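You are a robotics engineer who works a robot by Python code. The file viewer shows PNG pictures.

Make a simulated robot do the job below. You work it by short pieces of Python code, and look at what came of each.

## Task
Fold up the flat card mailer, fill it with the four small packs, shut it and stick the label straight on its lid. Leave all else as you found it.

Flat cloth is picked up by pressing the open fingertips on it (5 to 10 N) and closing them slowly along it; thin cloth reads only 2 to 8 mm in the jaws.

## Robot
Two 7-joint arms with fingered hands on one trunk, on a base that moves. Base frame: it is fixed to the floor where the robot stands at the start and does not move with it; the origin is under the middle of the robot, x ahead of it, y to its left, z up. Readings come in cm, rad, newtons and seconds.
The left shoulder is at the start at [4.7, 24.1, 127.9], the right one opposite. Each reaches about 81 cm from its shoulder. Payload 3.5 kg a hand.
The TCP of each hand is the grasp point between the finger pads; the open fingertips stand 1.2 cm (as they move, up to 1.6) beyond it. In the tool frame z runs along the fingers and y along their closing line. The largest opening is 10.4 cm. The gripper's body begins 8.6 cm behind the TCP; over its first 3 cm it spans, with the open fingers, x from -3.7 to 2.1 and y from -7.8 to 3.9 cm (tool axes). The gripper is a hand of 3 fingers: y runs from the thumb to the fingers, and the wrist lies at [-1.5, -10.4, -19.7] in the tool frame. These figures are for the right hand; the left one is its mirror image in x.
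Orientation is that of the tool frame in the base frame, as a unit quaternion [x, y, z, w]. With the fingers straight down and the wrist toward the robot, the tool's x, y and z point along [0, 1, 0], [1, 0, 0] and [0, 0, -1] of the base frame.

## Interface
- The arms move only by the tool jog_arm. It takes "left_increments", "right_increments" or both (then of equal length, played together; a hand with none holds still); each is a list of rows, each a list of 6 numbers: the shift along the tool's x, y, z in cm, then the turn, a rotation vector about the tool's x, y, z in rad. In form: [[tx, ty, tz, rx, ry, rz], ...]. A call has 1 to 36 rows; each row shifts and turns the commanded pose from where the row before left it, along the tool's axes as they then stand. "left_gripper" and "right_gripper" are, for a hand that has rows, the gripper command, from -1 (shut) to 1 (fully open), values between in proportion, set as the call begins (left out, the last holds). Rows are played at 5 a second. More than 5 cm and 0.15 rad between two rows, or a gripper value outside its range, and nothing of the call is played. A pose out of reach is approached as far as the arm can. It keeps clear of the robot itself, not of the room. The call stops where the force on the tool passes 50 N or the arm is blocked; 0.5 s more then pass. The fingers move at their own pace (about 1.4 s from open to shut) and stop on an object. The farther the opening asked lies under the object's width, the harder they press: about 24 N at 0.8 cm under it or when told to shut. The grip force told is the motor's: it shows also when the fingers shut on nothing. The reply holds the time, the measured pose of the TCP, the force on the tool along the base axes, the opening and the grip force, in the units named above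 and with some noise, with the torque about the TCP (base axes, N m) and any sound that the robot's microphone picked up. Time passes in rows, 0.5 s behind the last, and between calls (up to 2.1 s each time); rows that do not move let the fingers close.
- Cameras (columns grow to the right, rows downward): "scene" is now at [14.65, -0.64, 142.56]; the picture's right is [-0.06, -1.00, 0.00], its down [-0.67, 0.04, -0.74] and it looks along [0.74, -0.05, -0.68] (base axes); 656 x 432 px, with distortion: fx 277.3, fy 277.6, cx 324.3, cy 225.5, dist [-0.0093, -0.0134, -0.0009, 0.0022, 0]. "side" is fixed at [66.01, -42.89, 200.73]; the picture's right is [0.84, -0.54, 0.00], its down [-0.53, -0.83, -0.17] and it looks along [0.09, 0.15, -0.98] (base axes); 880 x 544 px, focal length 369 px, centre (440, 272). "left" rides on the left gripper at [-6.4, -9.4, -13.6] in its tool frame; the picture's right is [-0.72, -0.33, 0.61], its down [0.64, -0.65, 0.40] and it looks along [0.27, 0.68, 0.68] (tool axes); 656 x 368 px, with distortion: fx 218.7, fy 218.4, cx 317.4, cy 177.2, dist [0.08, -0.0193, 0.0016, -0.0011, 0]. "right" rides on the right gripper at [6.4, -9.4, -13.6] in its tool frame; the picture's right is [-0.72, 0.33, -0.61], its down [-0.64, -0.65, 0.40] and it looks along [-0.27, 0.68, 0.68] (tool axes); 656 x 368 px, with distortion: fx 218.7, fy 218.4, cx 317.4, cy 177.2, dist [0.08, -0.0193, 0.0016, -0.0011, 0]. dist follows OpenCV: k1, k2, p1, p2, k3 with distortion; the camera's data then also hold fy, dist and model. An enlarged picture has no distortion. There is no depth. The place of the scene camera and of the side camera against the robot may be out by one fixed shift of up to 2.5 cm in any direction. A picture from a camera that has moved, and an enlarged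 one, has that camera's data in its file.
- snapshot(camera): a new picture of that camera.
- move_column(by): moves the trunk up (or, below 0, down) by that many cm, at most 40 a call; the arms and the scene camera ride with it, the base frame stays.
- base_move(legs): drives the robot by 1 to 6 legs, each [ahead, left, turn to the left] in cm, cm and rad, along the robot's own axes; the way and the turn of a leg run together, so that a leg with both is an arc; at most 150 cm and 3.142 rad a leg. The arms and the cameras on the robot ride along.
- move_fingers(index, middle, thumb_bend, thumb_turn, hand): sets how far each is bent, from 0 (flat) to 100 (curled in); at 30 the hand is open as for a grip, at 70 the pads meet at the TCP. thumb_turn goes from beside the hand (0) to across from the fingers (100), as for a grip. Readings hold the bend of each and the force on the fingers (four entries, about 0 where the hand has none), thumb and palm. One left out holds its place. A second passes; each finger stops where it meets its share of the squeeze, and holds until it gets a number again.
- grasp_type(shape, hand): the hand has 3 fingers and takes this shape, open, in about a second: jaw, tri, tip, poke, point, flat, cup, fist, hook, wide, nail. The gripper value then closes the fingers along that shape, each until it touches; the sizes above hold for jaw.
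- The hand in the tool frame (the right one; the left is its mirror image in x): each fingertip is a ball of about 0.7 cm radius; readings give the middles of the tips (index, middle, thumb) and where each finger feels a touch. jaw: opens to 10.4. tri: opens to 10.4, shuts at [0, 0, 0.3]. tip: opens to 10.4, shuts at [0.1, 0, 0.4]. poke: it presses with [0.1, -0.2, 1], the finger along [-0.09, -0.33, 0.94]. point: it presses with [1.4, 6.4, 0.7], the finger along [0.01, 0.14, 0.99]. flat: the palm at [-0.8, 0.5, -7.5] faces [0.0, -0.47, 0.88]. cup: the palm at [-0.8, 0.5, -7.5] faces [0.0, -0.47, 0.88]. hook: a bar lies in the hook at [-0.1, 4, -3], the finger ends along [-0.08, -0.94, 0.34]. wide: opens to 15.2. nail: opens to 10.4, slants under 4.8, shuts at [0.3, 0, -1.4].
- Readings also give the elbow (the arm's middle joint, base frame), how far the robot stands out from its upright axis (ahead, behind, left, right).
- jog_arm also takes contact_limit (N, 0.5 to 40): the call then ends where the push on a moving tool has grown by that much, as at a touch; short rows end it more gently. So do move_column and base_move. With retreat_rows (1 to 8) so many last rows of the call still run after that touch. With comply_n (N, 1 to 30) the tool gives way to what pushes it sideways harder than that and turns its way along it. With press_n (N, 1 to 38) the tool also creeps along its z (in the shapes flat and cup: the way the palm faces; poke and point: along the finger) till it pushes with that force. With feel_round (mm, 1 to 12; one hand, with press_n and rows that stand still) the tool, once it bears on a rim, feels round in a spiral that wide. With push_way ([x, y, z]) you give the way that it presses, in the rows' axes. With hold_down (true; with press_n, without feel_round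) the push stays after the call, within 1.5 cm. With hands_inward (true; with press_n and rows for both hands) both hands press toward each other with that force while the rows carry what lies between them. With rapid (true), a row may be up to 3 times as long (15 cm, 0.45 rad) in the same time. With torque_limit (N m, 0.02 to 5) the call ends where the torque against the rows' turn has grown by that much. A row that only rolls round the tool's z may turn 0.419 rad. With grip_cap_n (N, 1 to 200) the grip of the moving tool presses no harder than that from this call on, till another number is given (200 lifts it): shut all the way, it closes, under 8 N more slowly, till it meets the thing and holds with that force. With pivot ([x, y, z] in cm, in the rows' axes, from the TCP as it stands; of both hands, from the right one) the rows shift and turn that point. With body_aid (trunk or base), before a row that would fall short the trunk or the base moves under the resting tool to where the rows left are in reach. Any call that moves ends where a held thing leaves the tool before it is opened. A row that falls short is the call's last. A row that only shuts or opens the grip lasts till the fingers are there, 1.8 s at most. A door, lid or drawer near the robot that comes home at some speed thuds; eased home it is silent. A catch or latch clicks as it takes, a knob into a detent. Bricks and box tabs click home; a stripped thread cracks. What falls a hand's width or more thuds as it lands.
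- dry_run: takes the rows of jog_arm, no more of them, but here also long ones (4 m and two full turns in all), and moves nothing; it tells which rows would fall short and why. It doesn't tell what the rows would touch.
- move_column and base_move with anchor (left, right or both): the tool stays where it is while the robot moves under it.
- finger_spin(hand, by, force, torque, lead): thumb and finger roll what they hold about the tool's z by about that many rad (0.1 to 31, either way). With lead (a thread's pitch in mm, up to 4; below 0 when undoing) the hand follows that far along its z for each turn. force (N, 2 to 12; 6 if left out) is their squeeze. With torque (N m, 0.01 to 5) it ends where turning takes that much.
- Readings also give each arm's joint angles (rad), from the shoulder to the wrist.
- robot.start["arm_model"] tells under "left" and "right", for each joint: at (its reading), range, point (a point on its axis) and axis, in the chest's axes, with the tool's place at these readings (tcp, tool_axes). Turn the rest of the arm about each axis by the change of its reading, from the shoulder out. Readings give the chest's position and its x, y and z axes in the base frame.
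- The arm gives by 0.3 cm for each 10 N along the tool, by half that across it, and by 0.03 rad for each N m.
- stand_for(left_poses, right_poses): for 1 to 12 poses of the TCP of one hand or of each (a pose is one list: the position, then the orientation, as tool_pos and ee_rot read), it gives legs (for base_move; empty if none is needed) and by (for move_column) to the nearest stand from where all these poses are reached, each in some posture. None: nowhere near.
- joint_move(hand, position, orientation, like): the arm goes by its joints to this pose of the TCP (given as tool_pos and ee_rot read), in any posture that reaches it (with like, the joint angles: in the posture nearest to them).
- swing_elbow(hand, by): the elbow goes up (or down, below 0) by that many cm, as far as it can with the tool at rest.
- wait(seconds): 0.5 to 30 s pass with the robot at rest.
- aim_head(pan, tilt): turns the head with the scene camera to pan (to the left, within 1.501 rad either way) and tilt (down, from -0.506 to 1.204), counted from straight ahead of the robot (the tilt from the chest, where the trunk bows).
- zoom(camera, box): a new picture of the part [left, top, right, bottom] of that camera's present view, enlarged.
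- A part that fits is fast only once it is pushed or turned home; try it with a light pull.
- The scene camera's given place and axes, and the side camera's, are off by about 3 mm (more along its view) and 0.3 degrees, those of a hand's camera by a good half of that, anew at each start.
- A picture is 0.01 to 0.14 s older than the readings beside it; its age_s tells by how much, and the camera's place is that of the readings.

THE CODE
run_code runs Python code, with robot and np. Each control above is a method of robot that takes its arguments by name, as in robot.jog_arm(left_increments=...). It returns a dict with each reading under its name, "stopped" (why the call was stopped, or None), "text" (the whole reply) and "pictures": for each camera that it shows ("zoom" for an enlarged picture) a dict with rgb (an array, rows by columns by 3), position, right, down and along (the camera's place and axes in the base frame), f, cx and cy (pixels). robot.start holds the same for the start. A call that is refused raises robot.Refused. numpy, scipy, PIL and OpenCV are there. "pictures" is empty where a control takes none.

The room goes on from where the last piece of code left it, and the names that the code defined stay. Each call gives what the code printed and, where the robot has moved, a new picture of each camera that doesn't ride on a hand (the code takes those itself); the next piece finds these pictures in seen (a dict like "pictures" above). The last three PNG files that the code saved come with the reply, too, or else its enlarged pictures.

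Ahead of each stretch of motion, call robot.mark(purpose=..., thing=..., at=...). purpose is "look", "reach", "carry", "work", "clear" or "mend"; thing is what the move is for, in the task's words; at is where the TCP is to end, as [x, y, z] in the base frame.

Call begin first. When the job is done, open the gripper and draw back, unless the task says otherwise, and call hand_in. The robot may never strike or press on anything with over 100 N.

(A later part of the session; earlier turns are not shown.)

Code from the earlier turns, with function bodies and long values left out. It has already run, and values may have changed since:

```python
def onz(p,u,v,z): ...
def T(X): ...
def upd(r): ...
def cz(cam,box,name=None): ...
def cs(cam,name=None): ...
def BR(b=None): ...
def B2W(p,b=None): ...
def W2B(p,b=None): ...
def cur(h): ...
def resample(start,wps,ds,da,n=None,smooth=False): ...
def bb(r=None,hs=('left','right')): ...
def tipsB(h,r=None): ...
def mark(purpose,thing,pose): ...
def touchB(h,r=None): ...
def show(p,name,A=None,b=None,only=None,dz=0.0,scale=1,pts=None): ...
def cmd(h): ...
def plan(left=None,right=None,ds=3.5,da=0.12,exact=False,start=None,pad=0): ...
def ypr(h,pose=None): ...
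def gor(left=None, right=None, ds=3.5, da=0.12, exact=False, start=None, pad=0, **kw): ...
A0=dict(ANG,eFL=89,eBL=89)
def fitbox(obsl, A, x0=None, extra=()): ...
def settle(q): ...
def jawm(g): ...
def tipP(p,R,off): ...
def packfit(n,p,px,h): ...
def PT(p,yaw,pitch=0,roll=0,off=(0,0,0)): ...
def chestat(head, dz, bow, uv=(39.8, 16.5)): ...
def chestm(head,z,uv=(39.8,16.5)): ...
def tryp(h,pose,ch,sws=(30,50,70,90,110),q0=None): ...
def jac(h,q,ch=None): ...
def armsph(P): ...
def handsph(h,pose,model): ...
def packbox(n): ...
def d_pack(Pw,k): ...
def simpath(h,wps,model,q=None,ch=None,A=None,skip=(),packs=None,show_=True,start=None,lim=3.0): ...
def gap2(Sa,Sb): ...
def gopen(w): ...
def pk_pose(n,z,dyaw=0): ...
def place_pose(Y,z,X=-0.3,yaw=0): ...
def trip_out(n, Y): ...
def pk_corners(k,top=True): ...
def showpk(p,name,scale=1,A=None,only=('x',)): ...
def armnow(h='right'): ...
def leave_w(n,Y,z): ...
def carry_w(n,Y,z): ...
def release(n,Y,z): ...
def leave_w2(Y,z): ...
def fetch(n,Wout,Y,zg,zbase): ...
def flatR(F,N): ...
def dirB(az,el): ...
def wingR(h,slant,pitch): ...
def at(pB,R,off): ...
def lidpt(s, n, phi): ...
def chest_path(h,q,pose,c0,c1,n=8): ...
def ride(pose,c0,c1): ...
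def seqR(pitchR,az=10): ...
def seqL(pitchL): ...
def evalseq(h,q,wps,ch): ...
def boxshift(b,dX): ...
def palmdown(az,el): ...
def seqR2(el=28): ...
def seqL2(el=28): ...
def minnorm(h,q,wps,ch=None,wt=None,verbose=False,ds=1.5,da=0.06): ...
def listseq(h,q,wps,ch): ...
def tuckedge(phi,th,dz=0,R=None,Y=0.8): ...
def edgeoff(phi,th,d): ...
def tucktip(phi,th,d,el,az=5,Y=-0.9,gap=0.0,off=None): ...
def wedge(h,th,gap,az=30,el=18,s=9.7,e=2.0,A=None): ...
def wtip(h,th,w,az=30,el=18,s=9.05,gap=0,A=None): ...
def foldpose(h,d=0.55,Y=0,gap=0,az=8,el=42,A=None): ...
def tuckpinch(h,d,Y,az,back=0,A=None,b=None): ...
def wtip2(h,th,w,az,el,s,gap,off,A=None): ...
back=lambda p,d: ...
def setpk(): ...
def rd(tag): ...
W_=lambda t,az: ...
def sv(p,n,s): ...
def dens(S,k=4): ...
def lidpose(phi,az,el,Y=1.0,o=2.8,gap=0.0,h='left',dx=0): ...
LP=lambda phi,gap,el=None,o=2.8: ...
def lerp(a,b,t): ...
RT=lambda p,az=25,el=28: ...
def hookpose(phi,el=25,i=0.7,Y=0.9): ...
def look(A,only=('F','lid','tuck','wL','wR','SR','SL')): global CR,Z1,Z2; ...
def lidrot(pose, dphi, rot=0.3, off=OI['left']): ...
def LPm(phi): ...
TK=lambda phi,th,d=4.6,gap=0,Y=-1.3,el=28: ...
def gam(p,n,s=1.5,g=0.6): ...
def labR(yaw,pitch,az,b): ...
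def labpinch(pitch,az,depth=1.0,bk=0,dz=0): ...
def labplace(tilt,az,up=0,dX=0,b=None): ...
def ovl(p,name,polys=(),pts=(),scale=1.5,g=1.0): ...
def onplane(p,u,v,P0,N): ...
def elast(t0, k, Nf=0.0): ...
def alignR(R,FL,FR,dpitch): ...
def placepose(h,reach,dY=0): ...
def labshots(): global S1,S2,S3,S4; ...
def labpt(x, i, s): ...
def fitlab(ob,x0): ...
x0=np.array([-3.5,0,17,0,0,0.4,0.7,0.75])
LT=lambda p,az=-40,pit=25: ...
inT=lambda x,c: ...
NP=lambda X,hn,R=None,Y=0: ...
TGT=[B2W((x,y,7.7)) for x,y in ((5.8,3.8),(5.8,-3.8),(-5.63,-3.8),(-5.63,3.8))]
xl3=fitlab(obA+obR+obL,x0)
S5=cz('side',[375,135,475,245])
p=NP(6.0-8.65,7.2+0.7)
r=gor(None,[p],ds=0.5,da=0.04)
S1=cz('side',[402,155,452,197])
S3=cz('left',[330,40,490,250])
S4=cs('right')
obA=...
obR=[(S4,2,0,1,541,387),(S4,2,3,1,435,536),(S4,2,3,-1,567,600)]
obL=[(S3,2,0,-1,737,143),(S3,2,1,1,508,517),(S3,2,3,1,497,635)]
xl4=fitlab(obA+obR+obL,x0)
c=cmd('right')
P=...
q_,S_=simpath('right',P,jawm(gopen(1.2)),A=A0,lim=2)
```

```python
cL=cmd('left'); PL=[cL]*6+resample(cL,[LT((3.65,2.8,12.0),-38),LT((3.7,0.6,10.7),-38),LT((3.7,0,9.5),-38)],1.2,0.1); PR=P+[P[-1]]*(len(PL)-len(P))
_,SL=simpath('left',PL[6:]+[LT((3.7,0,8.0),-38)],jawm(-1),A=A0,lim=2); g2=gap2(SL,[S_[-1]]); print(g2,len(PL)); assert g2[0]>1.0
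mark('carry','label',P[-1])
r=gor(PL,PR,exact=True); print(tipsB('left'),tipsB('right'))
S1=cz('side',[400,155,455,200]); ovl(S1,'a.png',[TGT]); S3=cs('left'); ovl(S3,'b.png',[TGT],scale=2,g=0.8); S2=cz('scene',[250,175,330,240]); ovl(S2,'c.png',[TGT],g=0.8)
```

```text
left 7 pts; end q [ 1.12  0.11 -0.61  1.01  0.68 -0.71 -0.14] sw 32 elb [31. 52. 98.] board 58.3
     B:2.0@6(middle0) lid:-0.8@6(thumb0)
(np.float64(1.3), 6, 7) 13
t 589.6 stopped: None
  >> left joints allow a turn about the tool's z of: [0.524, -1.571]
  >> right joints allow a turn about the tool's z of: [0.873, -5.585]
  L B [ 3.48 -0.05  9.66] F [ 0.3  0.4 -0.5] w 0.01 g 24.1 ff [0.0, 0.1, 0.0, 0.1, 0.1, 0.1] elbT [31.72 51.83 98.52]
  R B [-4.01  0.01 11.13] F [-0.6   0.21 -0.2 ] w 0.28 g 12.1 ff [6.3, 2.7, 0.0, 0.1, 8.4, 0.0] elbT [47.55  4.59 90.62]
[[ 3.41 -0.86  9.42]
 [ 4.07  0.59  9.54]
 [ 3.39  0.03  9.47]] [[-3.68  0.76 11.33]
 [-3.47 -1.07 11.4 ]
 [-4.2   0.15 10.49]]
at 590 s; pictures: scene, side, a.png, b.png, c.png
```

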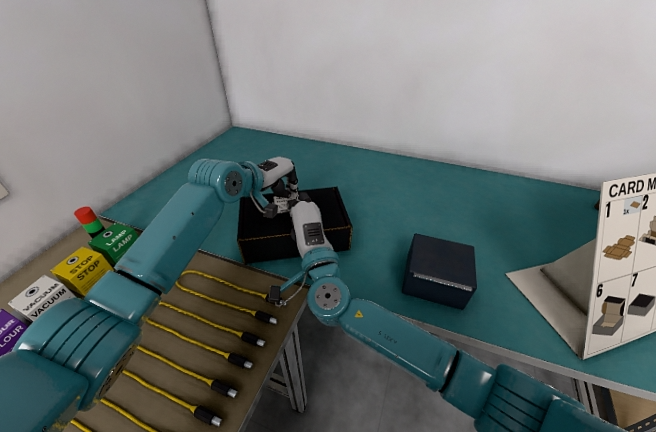

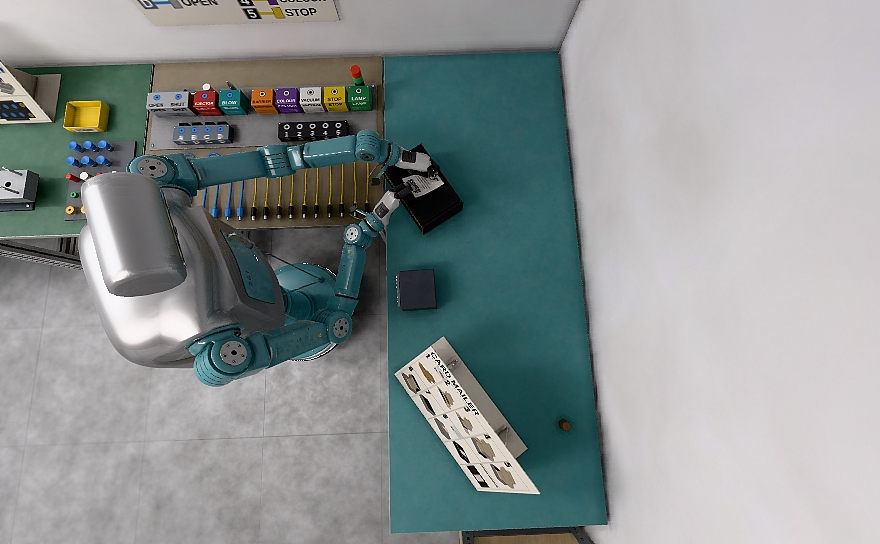

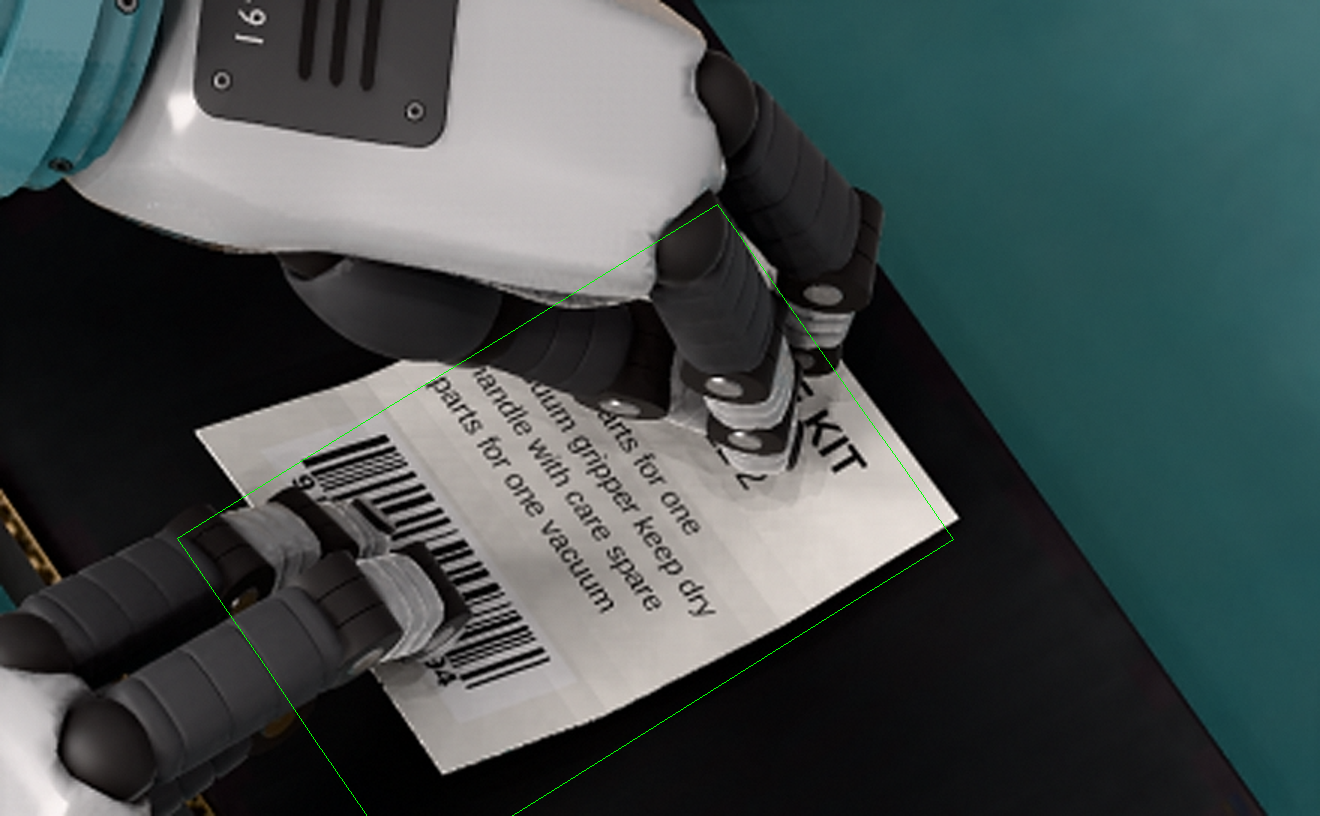

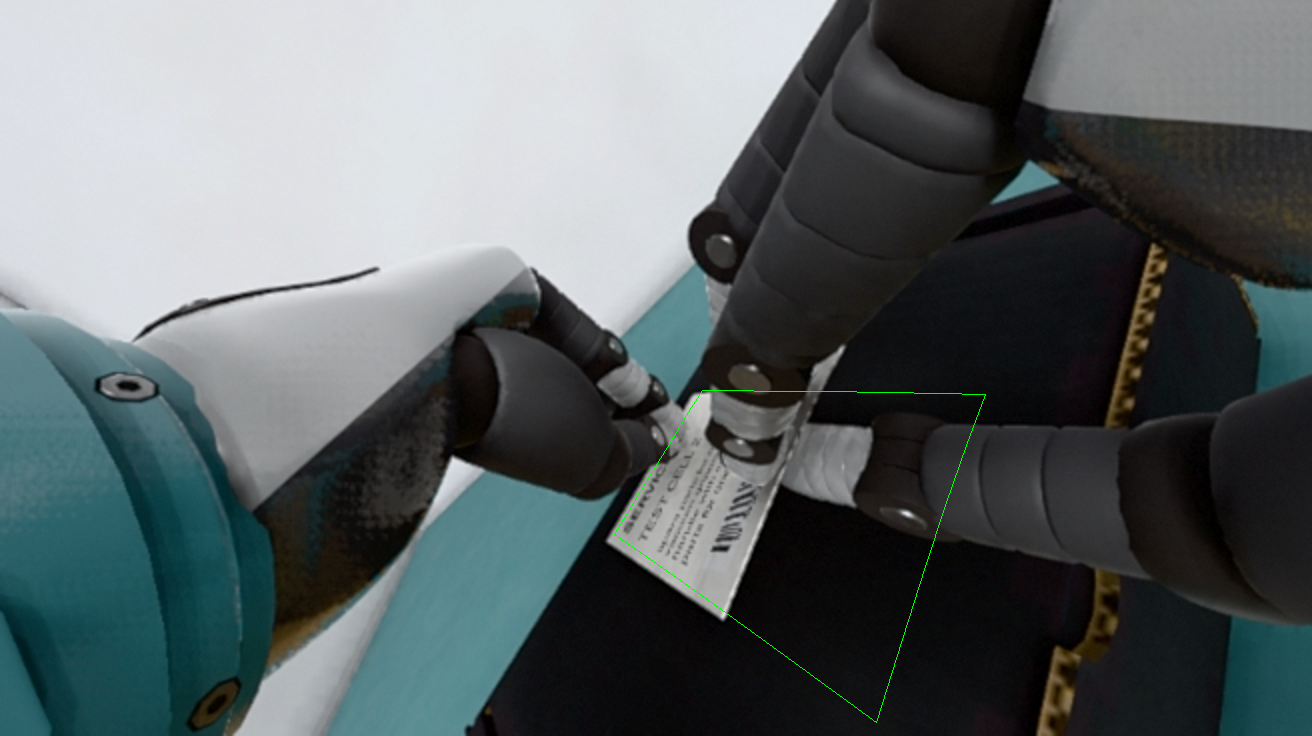

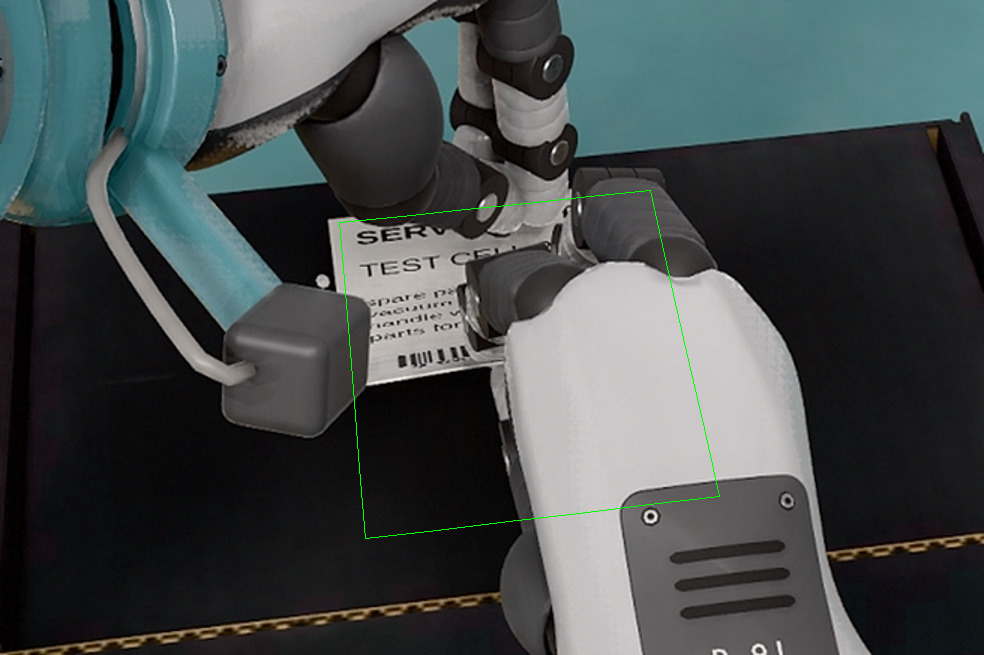

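```python
ob=[(S1,1.5,0,1,195,432),(S1,1.5,0,-1,443,774),(S1,1.5,3,-1,958,518),(S1,1.5,1,-1,604,718),(S3,2,3,1,607,541),(S3,2,0,1,724,619),(S2,1.5,3,1,328,217)]
xl5=fitlab(ob,np.array([-4.7,0,11.2,0,0,0.54,0.28,0.1]))
print(W2B(onz(S1,958/1.5,518/1.5,87.82)),W2B(onz(S2,328/1.5,217/1.5,87.82)),W2B(onz(S3,607/2,541/2,87.82)))
# right edge of the far strip and far edge in the side picture
for u,v in ((958,518),(845,362),(790,627)): print(W2B(onz(S1,u/1.5,v/1.5,87.82)).round(2))
print(ypr(cur('right')[1]) if 0 else np.degrees(BR().inv().apply((cur('right')[1]*cmd('right')[1].inv()).as_rotvec())))
```

```text
res 0.07 near [-4.7   0.12 11.01] yaw,roll [0.97 0.39] tilts [32.  12.6  6.5] far [6.03 0.32 7.73]
[ 6.06 -3.55  7.82] [5.92 4.05 7.82] [5.78 4.19 7.82]
[ 6.06 -3.55  7.82]
[6.01 0.   7.82]
[ 2.46 -3.61  7.82]
[0. 0. 0.]
at 590 s; pictures: scene, side
```

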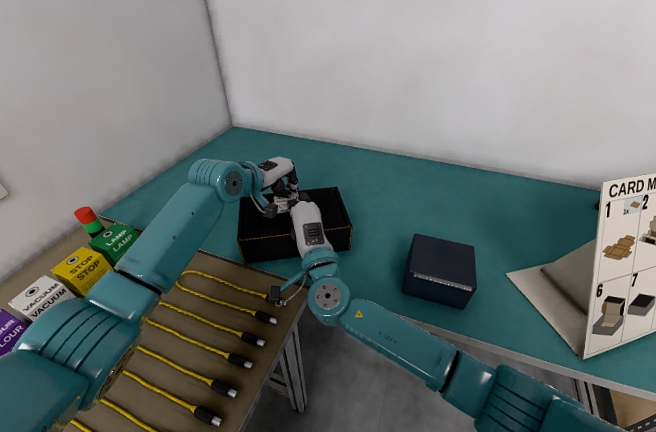

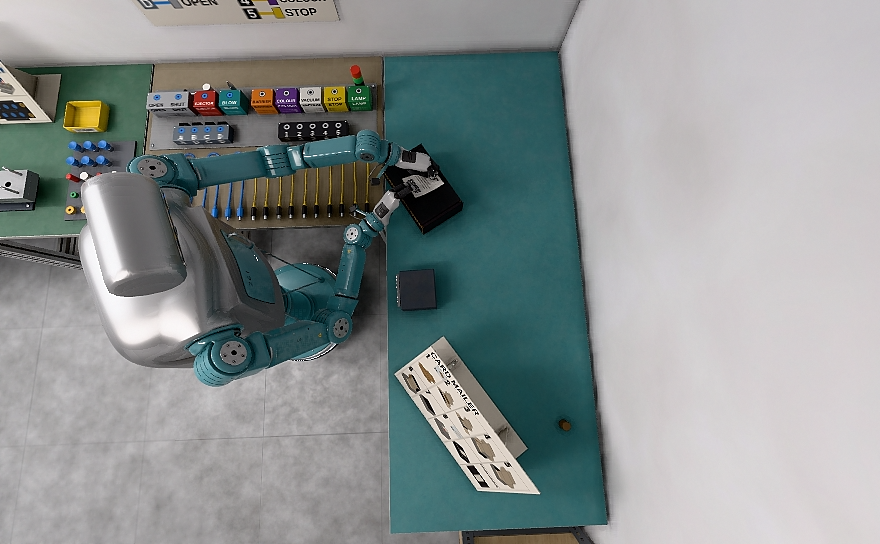

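```python
cL=cmd('left'); dnL=cL[1].inv().apply([0,0,-1.0])
mark('work','label',LT((3.7,0,8.4),-38))
rows=[[*(dnL*d),0,0,0] for d in (0.3,0.25,0.1)]+[[0]*6]*6
r=upd(robot.jog_arm(left_increments=[[float(x) for x in w] for w in rows],press_n=22,push_way=[float(x) for x in dnL],hold_down=True)); bb(r); print(tipsB('left'),tipsB('right'),r['left_fingertips'])
S1=cz('side',[400,155,455,200]); ovl(S1,'a.png',[TGT]); S3=cs('left'); ovl(S3,'b.png',[TGT],scale=2,g=0.8); S2=cz('scene',[250,175,330,240]); ovl(S2,'c.png',[TGT],g=0.8)
```

```text
t 591.5 stopped: None
  >> left joints allow a turn about the tool's z of: [0.524, -0.873]
  L B [3.51 0.07 8.77] F [-4.84  5.15 22.8 ] w 0.01 g 24.1 ff [0.0, 0.0, 0.0, 0.0, 0.0, 0.1] elbT [31.38 51.46 97.85]
  R B [-4.1  -0.1  11.04] F [ 3.4  -0.34 -2.9 ] w 0.21 g 12.4 ff [5.8, 2.1, 0.0, 0.0, 7.9, 0.1] elbT [47.69  4.48 90.59]
[[ 3.5  -0.87  8.58]
 [ 4.17  0.68  8.65]
 [ 3.56  0.06  8.82]] [[-3.77  0.64 11.24]
 [-3.56 -1.19 11.31]
 [-4.25  0.09 10.32]] [[-0.75, 0.43, 0.42], [0.88, 0.07, 0.17], [0.02, 0.06, -0.03]]
at 592 s; pictures: scene, side, a.png, b.png, c.png
```

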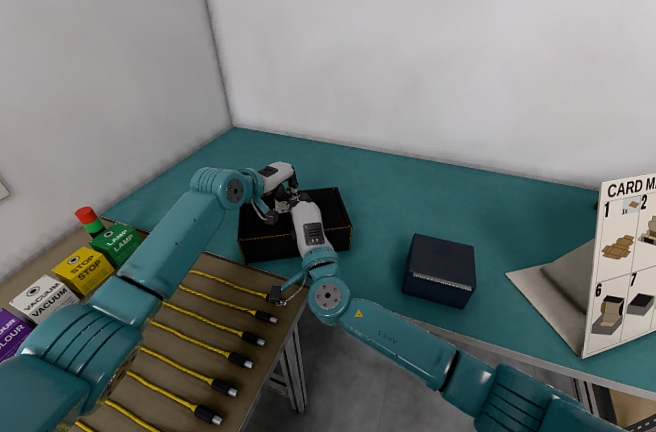

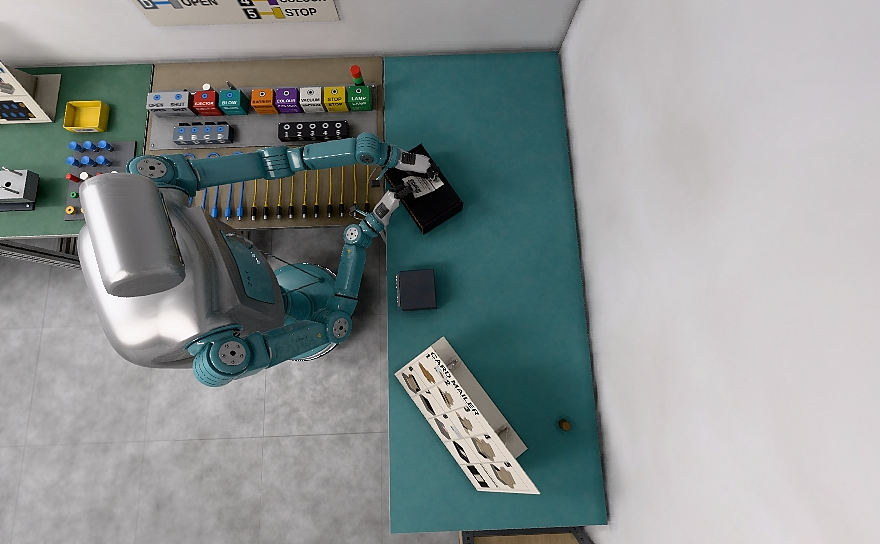

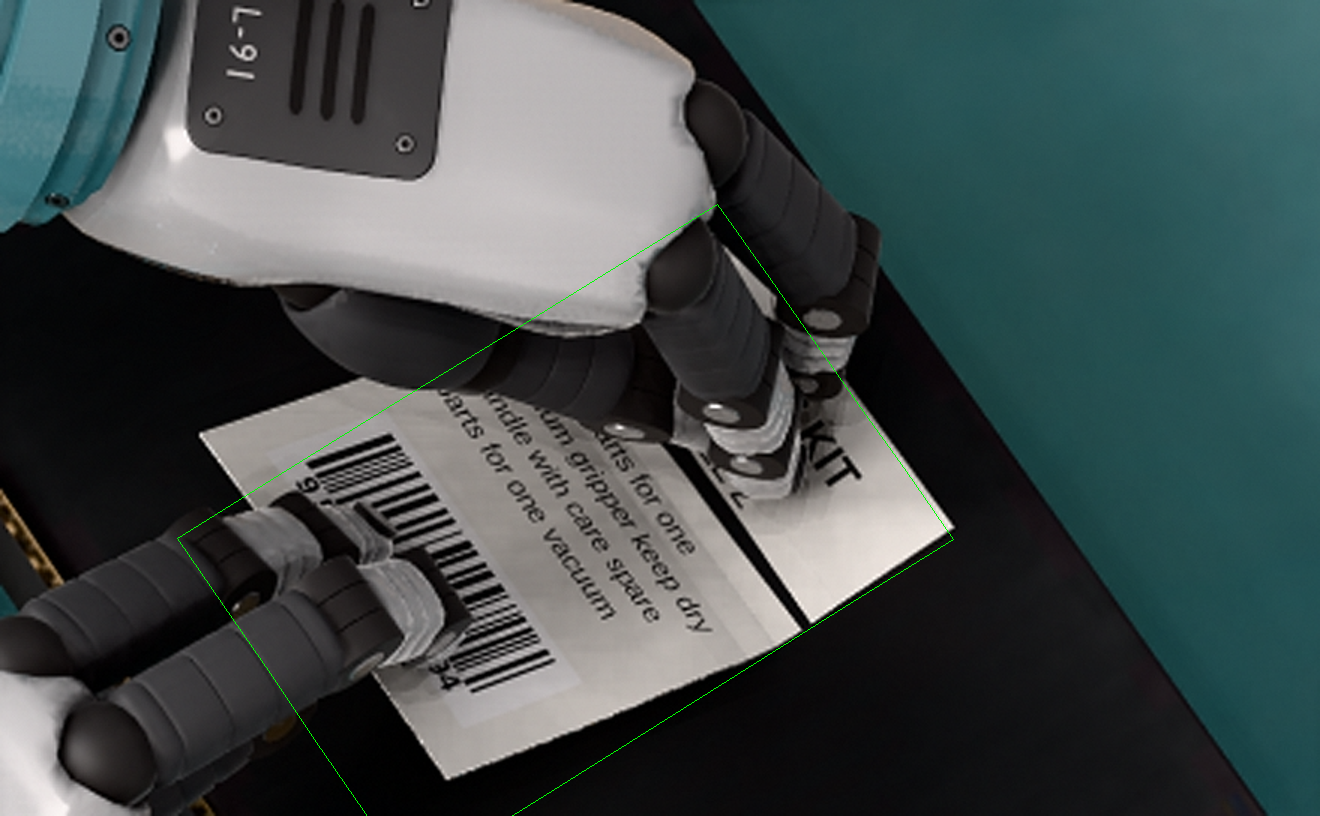

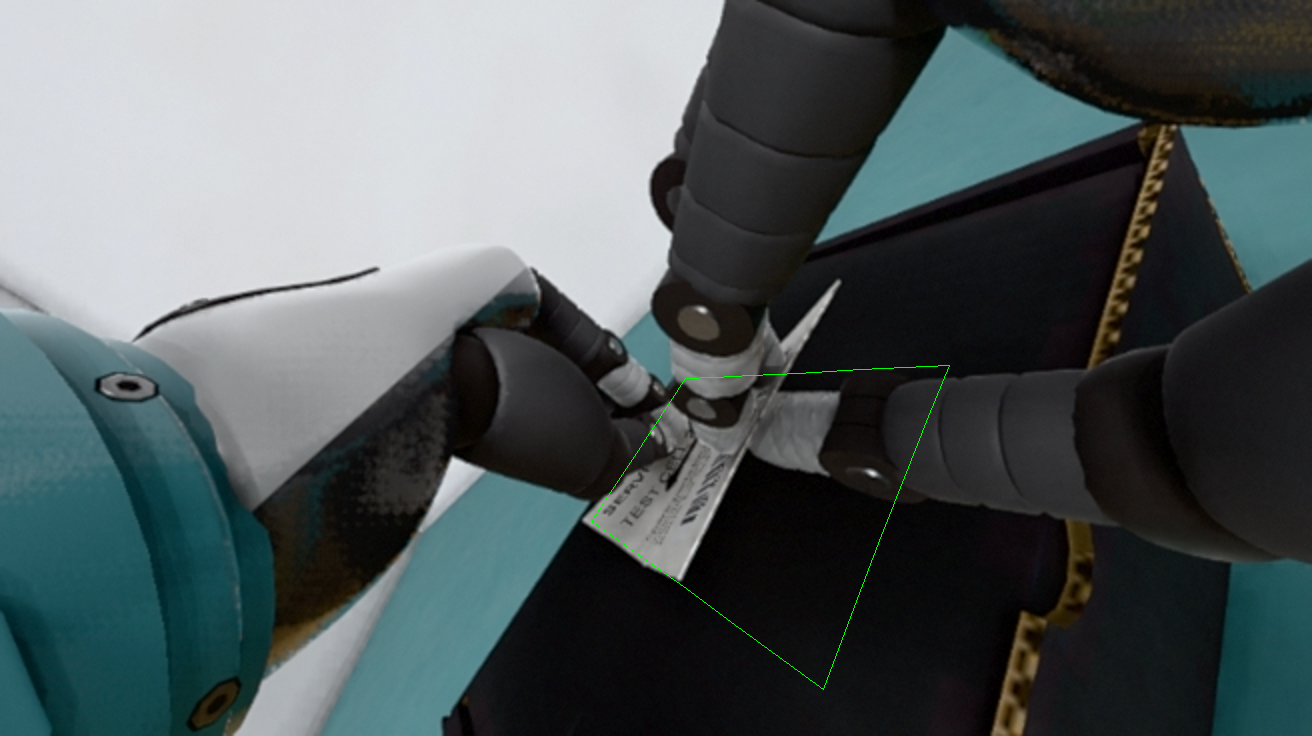

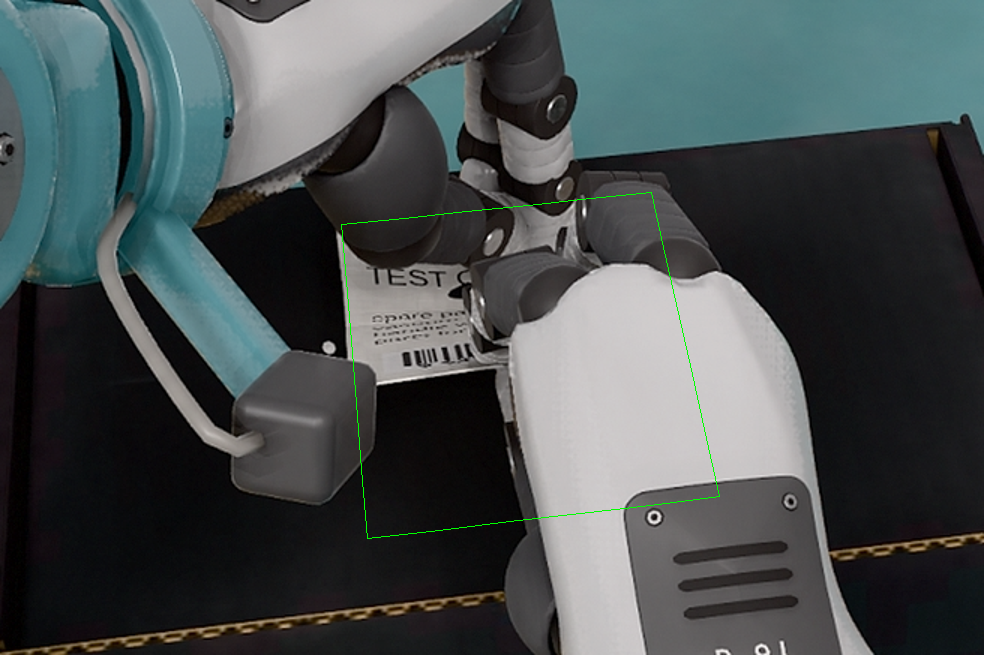

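```python
mark('clear','label',cur('right'))
r=upd(robot.jog_arm(right_increments=[[0]*6]*3,right_gripper=gopen(1.4))); bb(r); print(tipsB('right'),r['right_fingertips'],r.get('right_touch'))
S1=cz('side',[400,155,455,205]); ovl(S1,'a.png',[TGT]); S3=cz('left',[270,140,500,330]); ovl(S3,'b.png',[TGT],scale=2,g=0.8); S4=cz('right',[200,150,380,290]); gam(S4,'c.png',2,0.6)
```

```text
t 594.4 stopped: None
  >> right joints allow a turn about the tool's z of: [0.873, -5.585]
  L B [3.51 0.06 8.76] F [-2.57  2.43 20.5 ] w 0.01 g 23.3 ff [0.1, 0.0, 0.1, 0.0, 0.0, 0.1] elbT [31.38 51.46 97.85]
  R B [-4.07 -0.25 11.07] F [ 0.2 -0.4  0. ] w 1.32 g 0.0 ff [0.0, 0.1, 0.0, 0.1, 0.7, 0.0] elbT [47.66  4.33 90.47]
[[-3.56  0.41 11.87]
 [-3.24 -1.38 11.84]
 [-4.37  0.02  9.86]] [[0.7, 0.89, 0.26], [-1.11, 1.11, 0.3], [0.16, -1.25, 0.22]] [None, None, [0.12, -0.64, 0.36]]
at 594 s; pictures: scene, side, a.png, b.png, c.png
```

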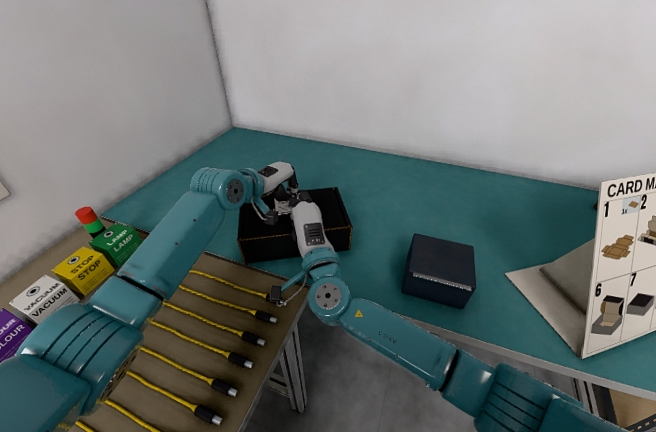

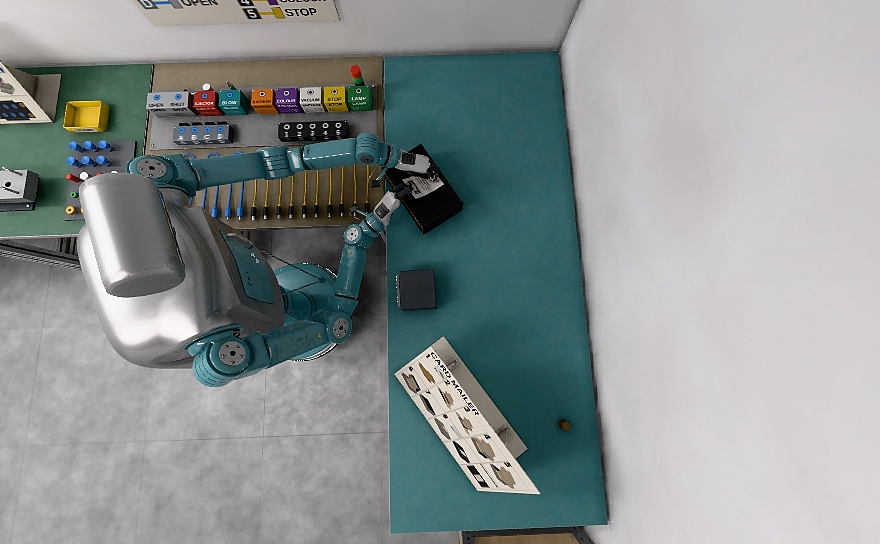

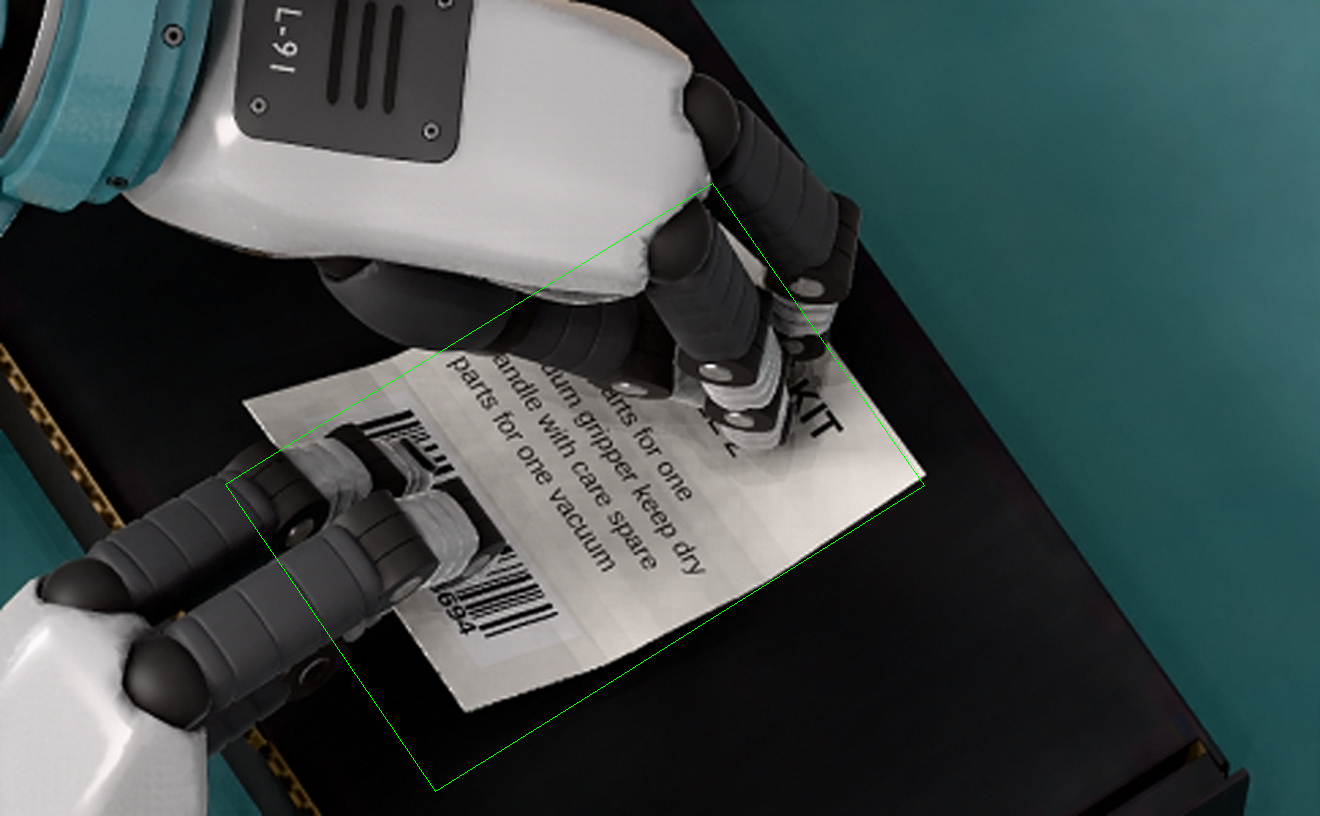

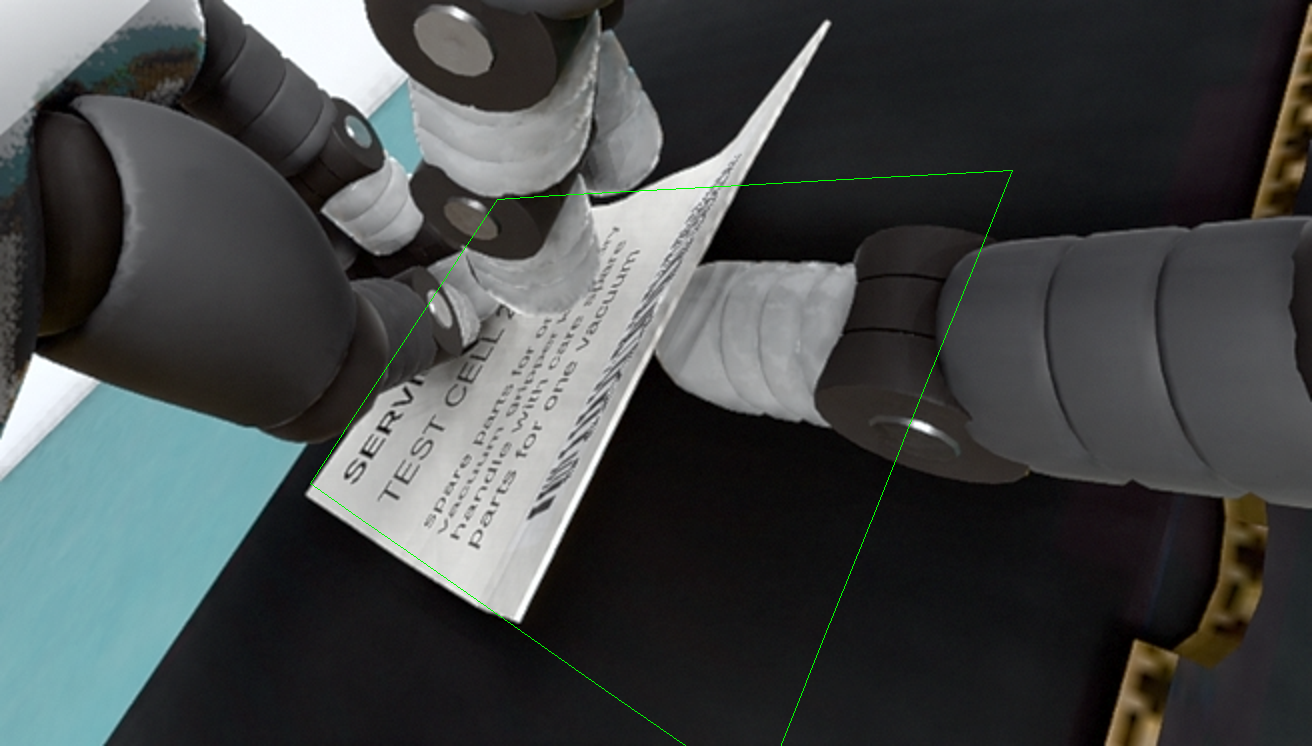

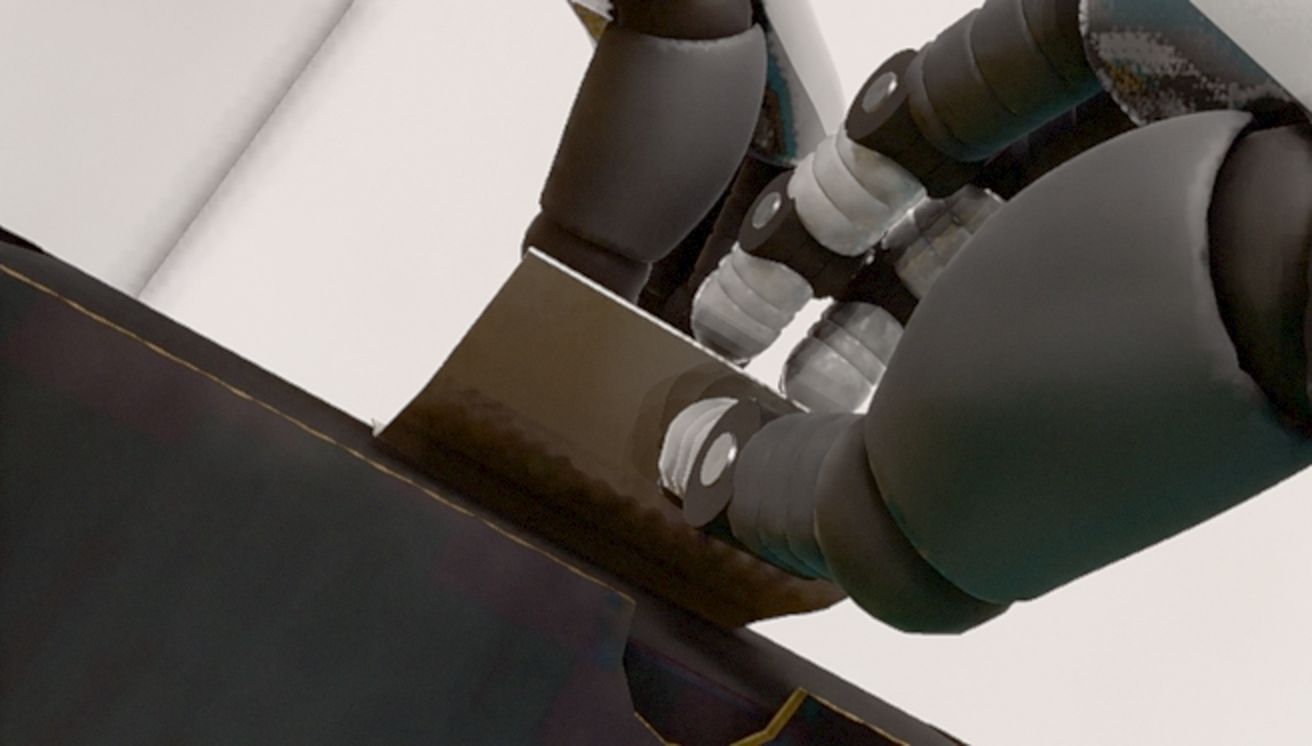

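```python
c=cmd('right'); dB=BR().apply([-0.985,0,0.17])
P=[(c[0]+dB*s,c[1]) for s in (0.2,0.4,0.65,0.9,1.2,1.5,1.85,2.2,2.6,3.0)]
simpath('right',P,jawm(gopen(1.3)),A=A0,lim=2)
mark('clear','label',P[-1])
r=upd(robot.jog_arm(**plan(None,P,exact=True)[0],contact_limit=7)); bb(r); print(tipsB('right'),r['right_fingertips'],r.get('right_touch'))
S1=cz('side',[400,155,455,205]); ovl(S1,'a.png',[TGT]); S3=cs('left'); ovl(S3,'b.png',[TGT],scale=2,g=0.8); S2=cz('scene',[250,175,330,240]); ovl(S2,'c.png',[TGT],g=0.8)
```

```text
right 3 pts; end q [ 0.74  0.13 -1.03  1.46 -1.31 -0.79  1.83] sw 37 elb [47.  2. 89.] board 24.2
     F:0.9@0(thumb2) lid:0.9@0(thumb2) tuck:0.9@0(thumb2)
t 595.9 stopped: stopped in row 5 (right hand): the force on the tool changed by as much as was asked; the commanded pose now lies on the row's line, as far along as the tool got
  >> right joints allow a turn about the tool's z of: [0.873, -5.585]
  >> stopped in row 5 (right hand): the force on the tool changed by as much as was asked; the commanded pose now lies on the row's line, as far along as the tool got
  L B [3.51 0.02 8.76] F [-4.77  3.05 21.5 ] w 0.01 g 23.3 ff [0.0, 0.0, 0.0, 0.1, 0.1, 0.0] elbT [31.38 51.46 97.85]
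  R B [-4.45 -0.09 11.02] F [ 1.29 -0.61 -0.8 ] w 1.39 g 0.0 ff [0.1, 0.0, 0.1, 0.0, 0.3, 0.0] elbT [47.83  4.27 90.34]
[[-3.94  0.58 11.82]
 [-3.62 -1.22 11.79]
 [-4.85  0.19  9.87]] [[0.7, 0.89, 0.26], [-1.11, 1.11, 0.3], [0.18, -1.23, 0.11]] [None, None, [0.25, -0.41, 0.06]]
at 596 s; pictures: scene, side, a.png, b.png, c.png
```

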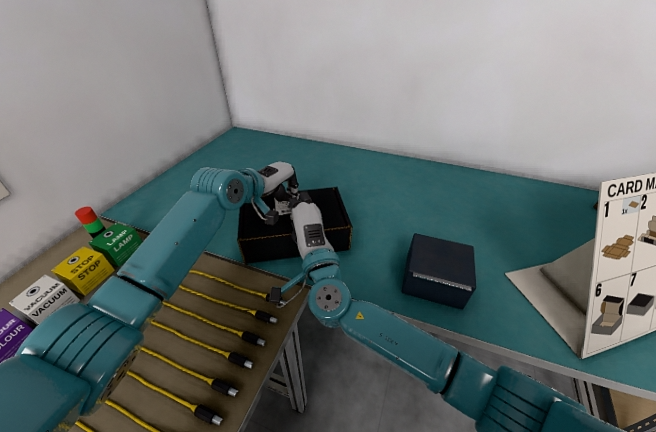

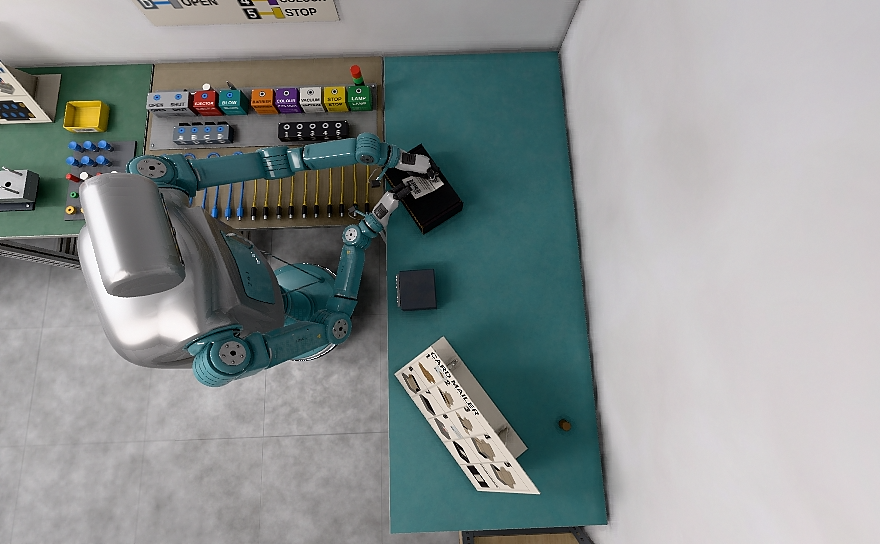

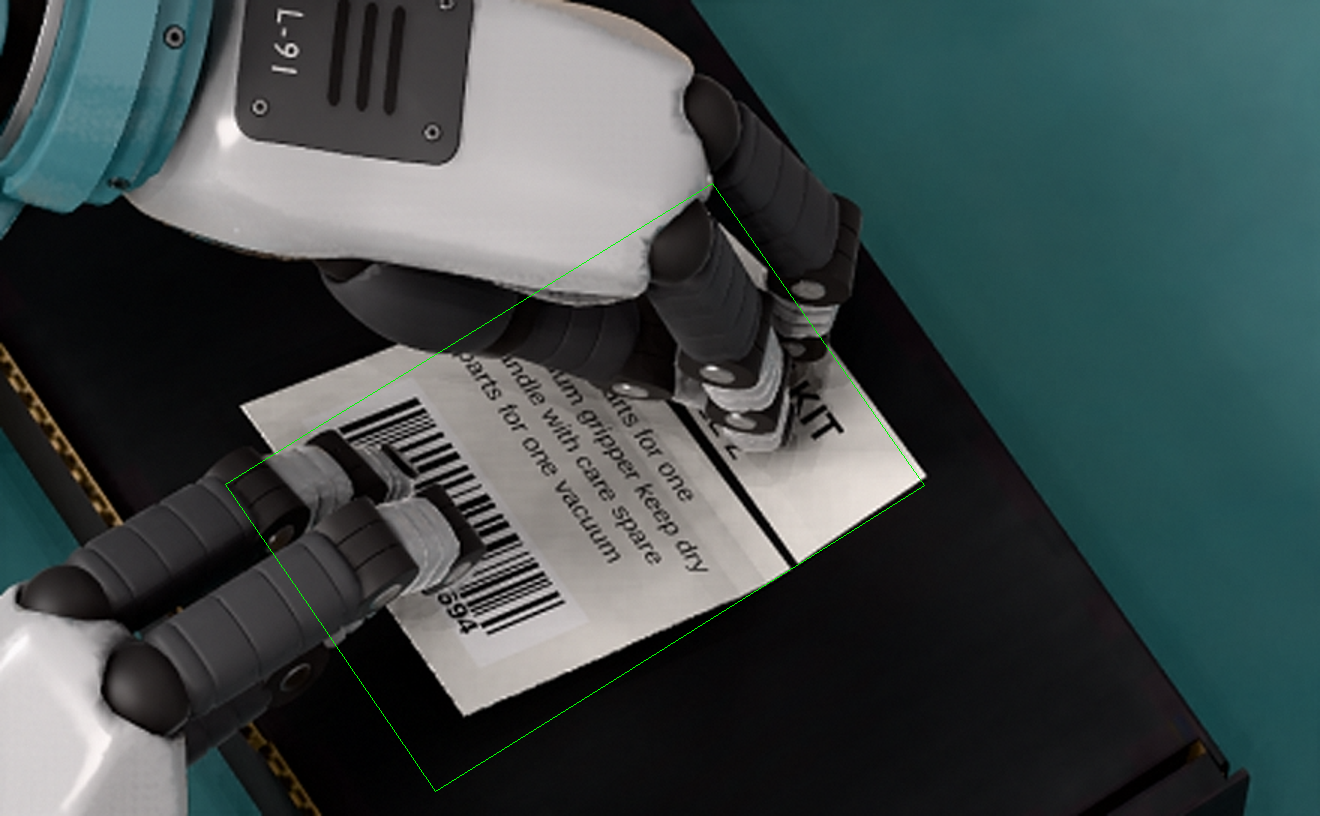

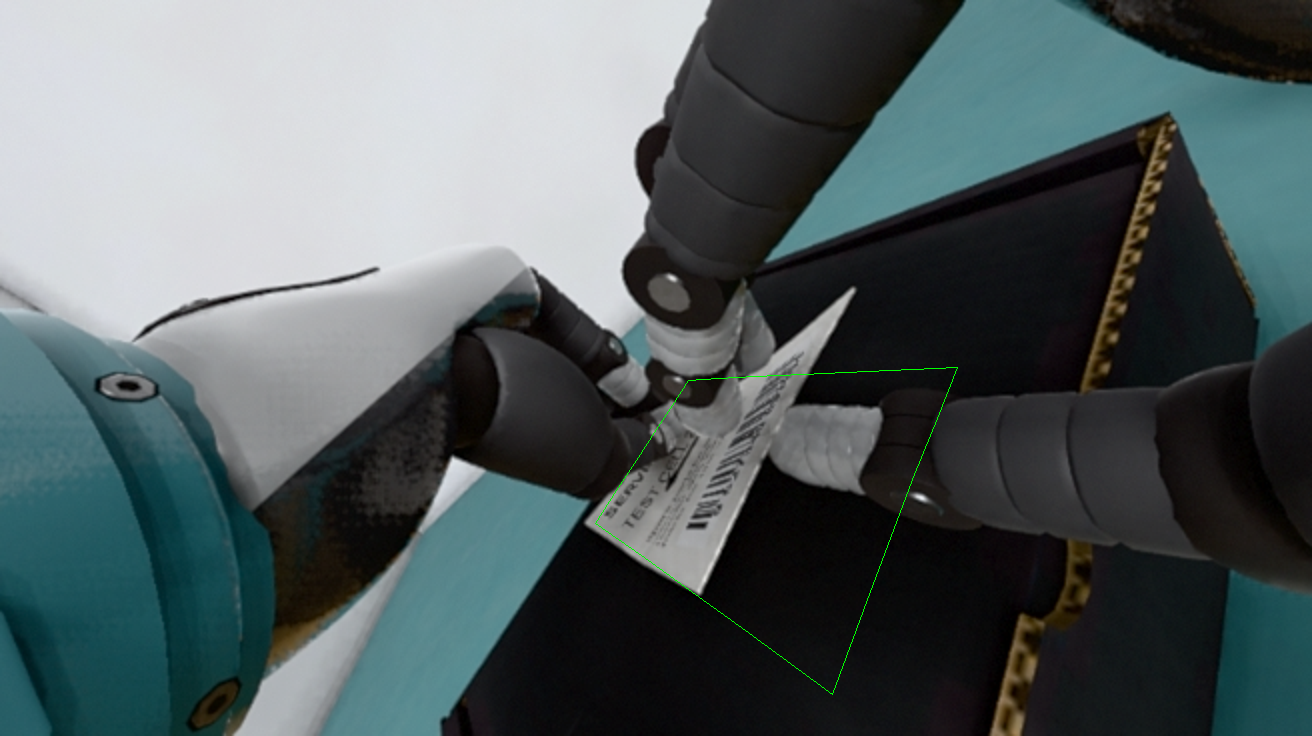

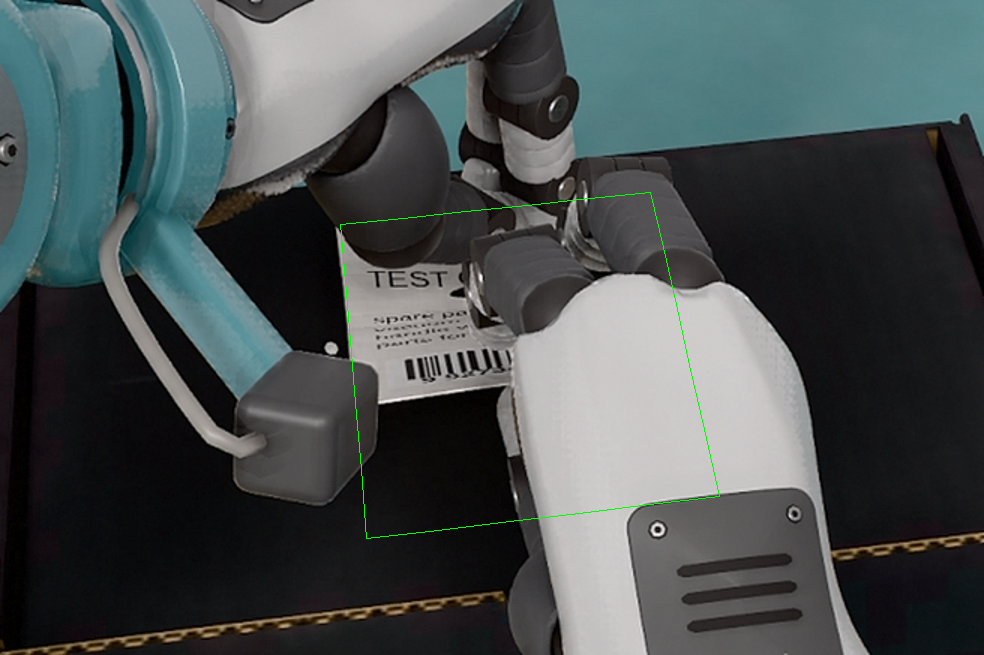

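```python
ob=[(S1,1.5,0,1,240,406),(S1,1.5,0,-1,464,716),(S1,1.5,3,-1,926,476),(S1,1.5,2,-1,790,569),(S3,2,3,1,585,521),(S3,2,0,1,700,595),(S3,2,0,-1,855,288),(S2,1.5,0,1,378,404)]
xl6=fitlab(ob,np.array([-4.9,0,10.4,0,0,0.35,0.35,0.0]))
print('thumb centre',tipsB('right')[2],'touch',touchB('right'))
a=cz('left',[350,165,470,270]); gam(a,'a.png',2,0.7); a=cz('right',[250,190,350,270]); gam(a,'b.png',2,0.55); a=cz('side',[398,180,425,205]); gam(a,'c.png',1.3,0.7)
```

```text
res 0.45 near [-4.86 -0.16 10.66] yaw,roll [1.23 0.66] tilts [28.3  9.3  4.5] far [6.05 0.1  7.94]
thumb centre [-4.85  0.19  9.87] touch [None, None, array([-4.58,  0.19, 10.65])]
at 596 s; pictures: a.png, b.png, c.png
```

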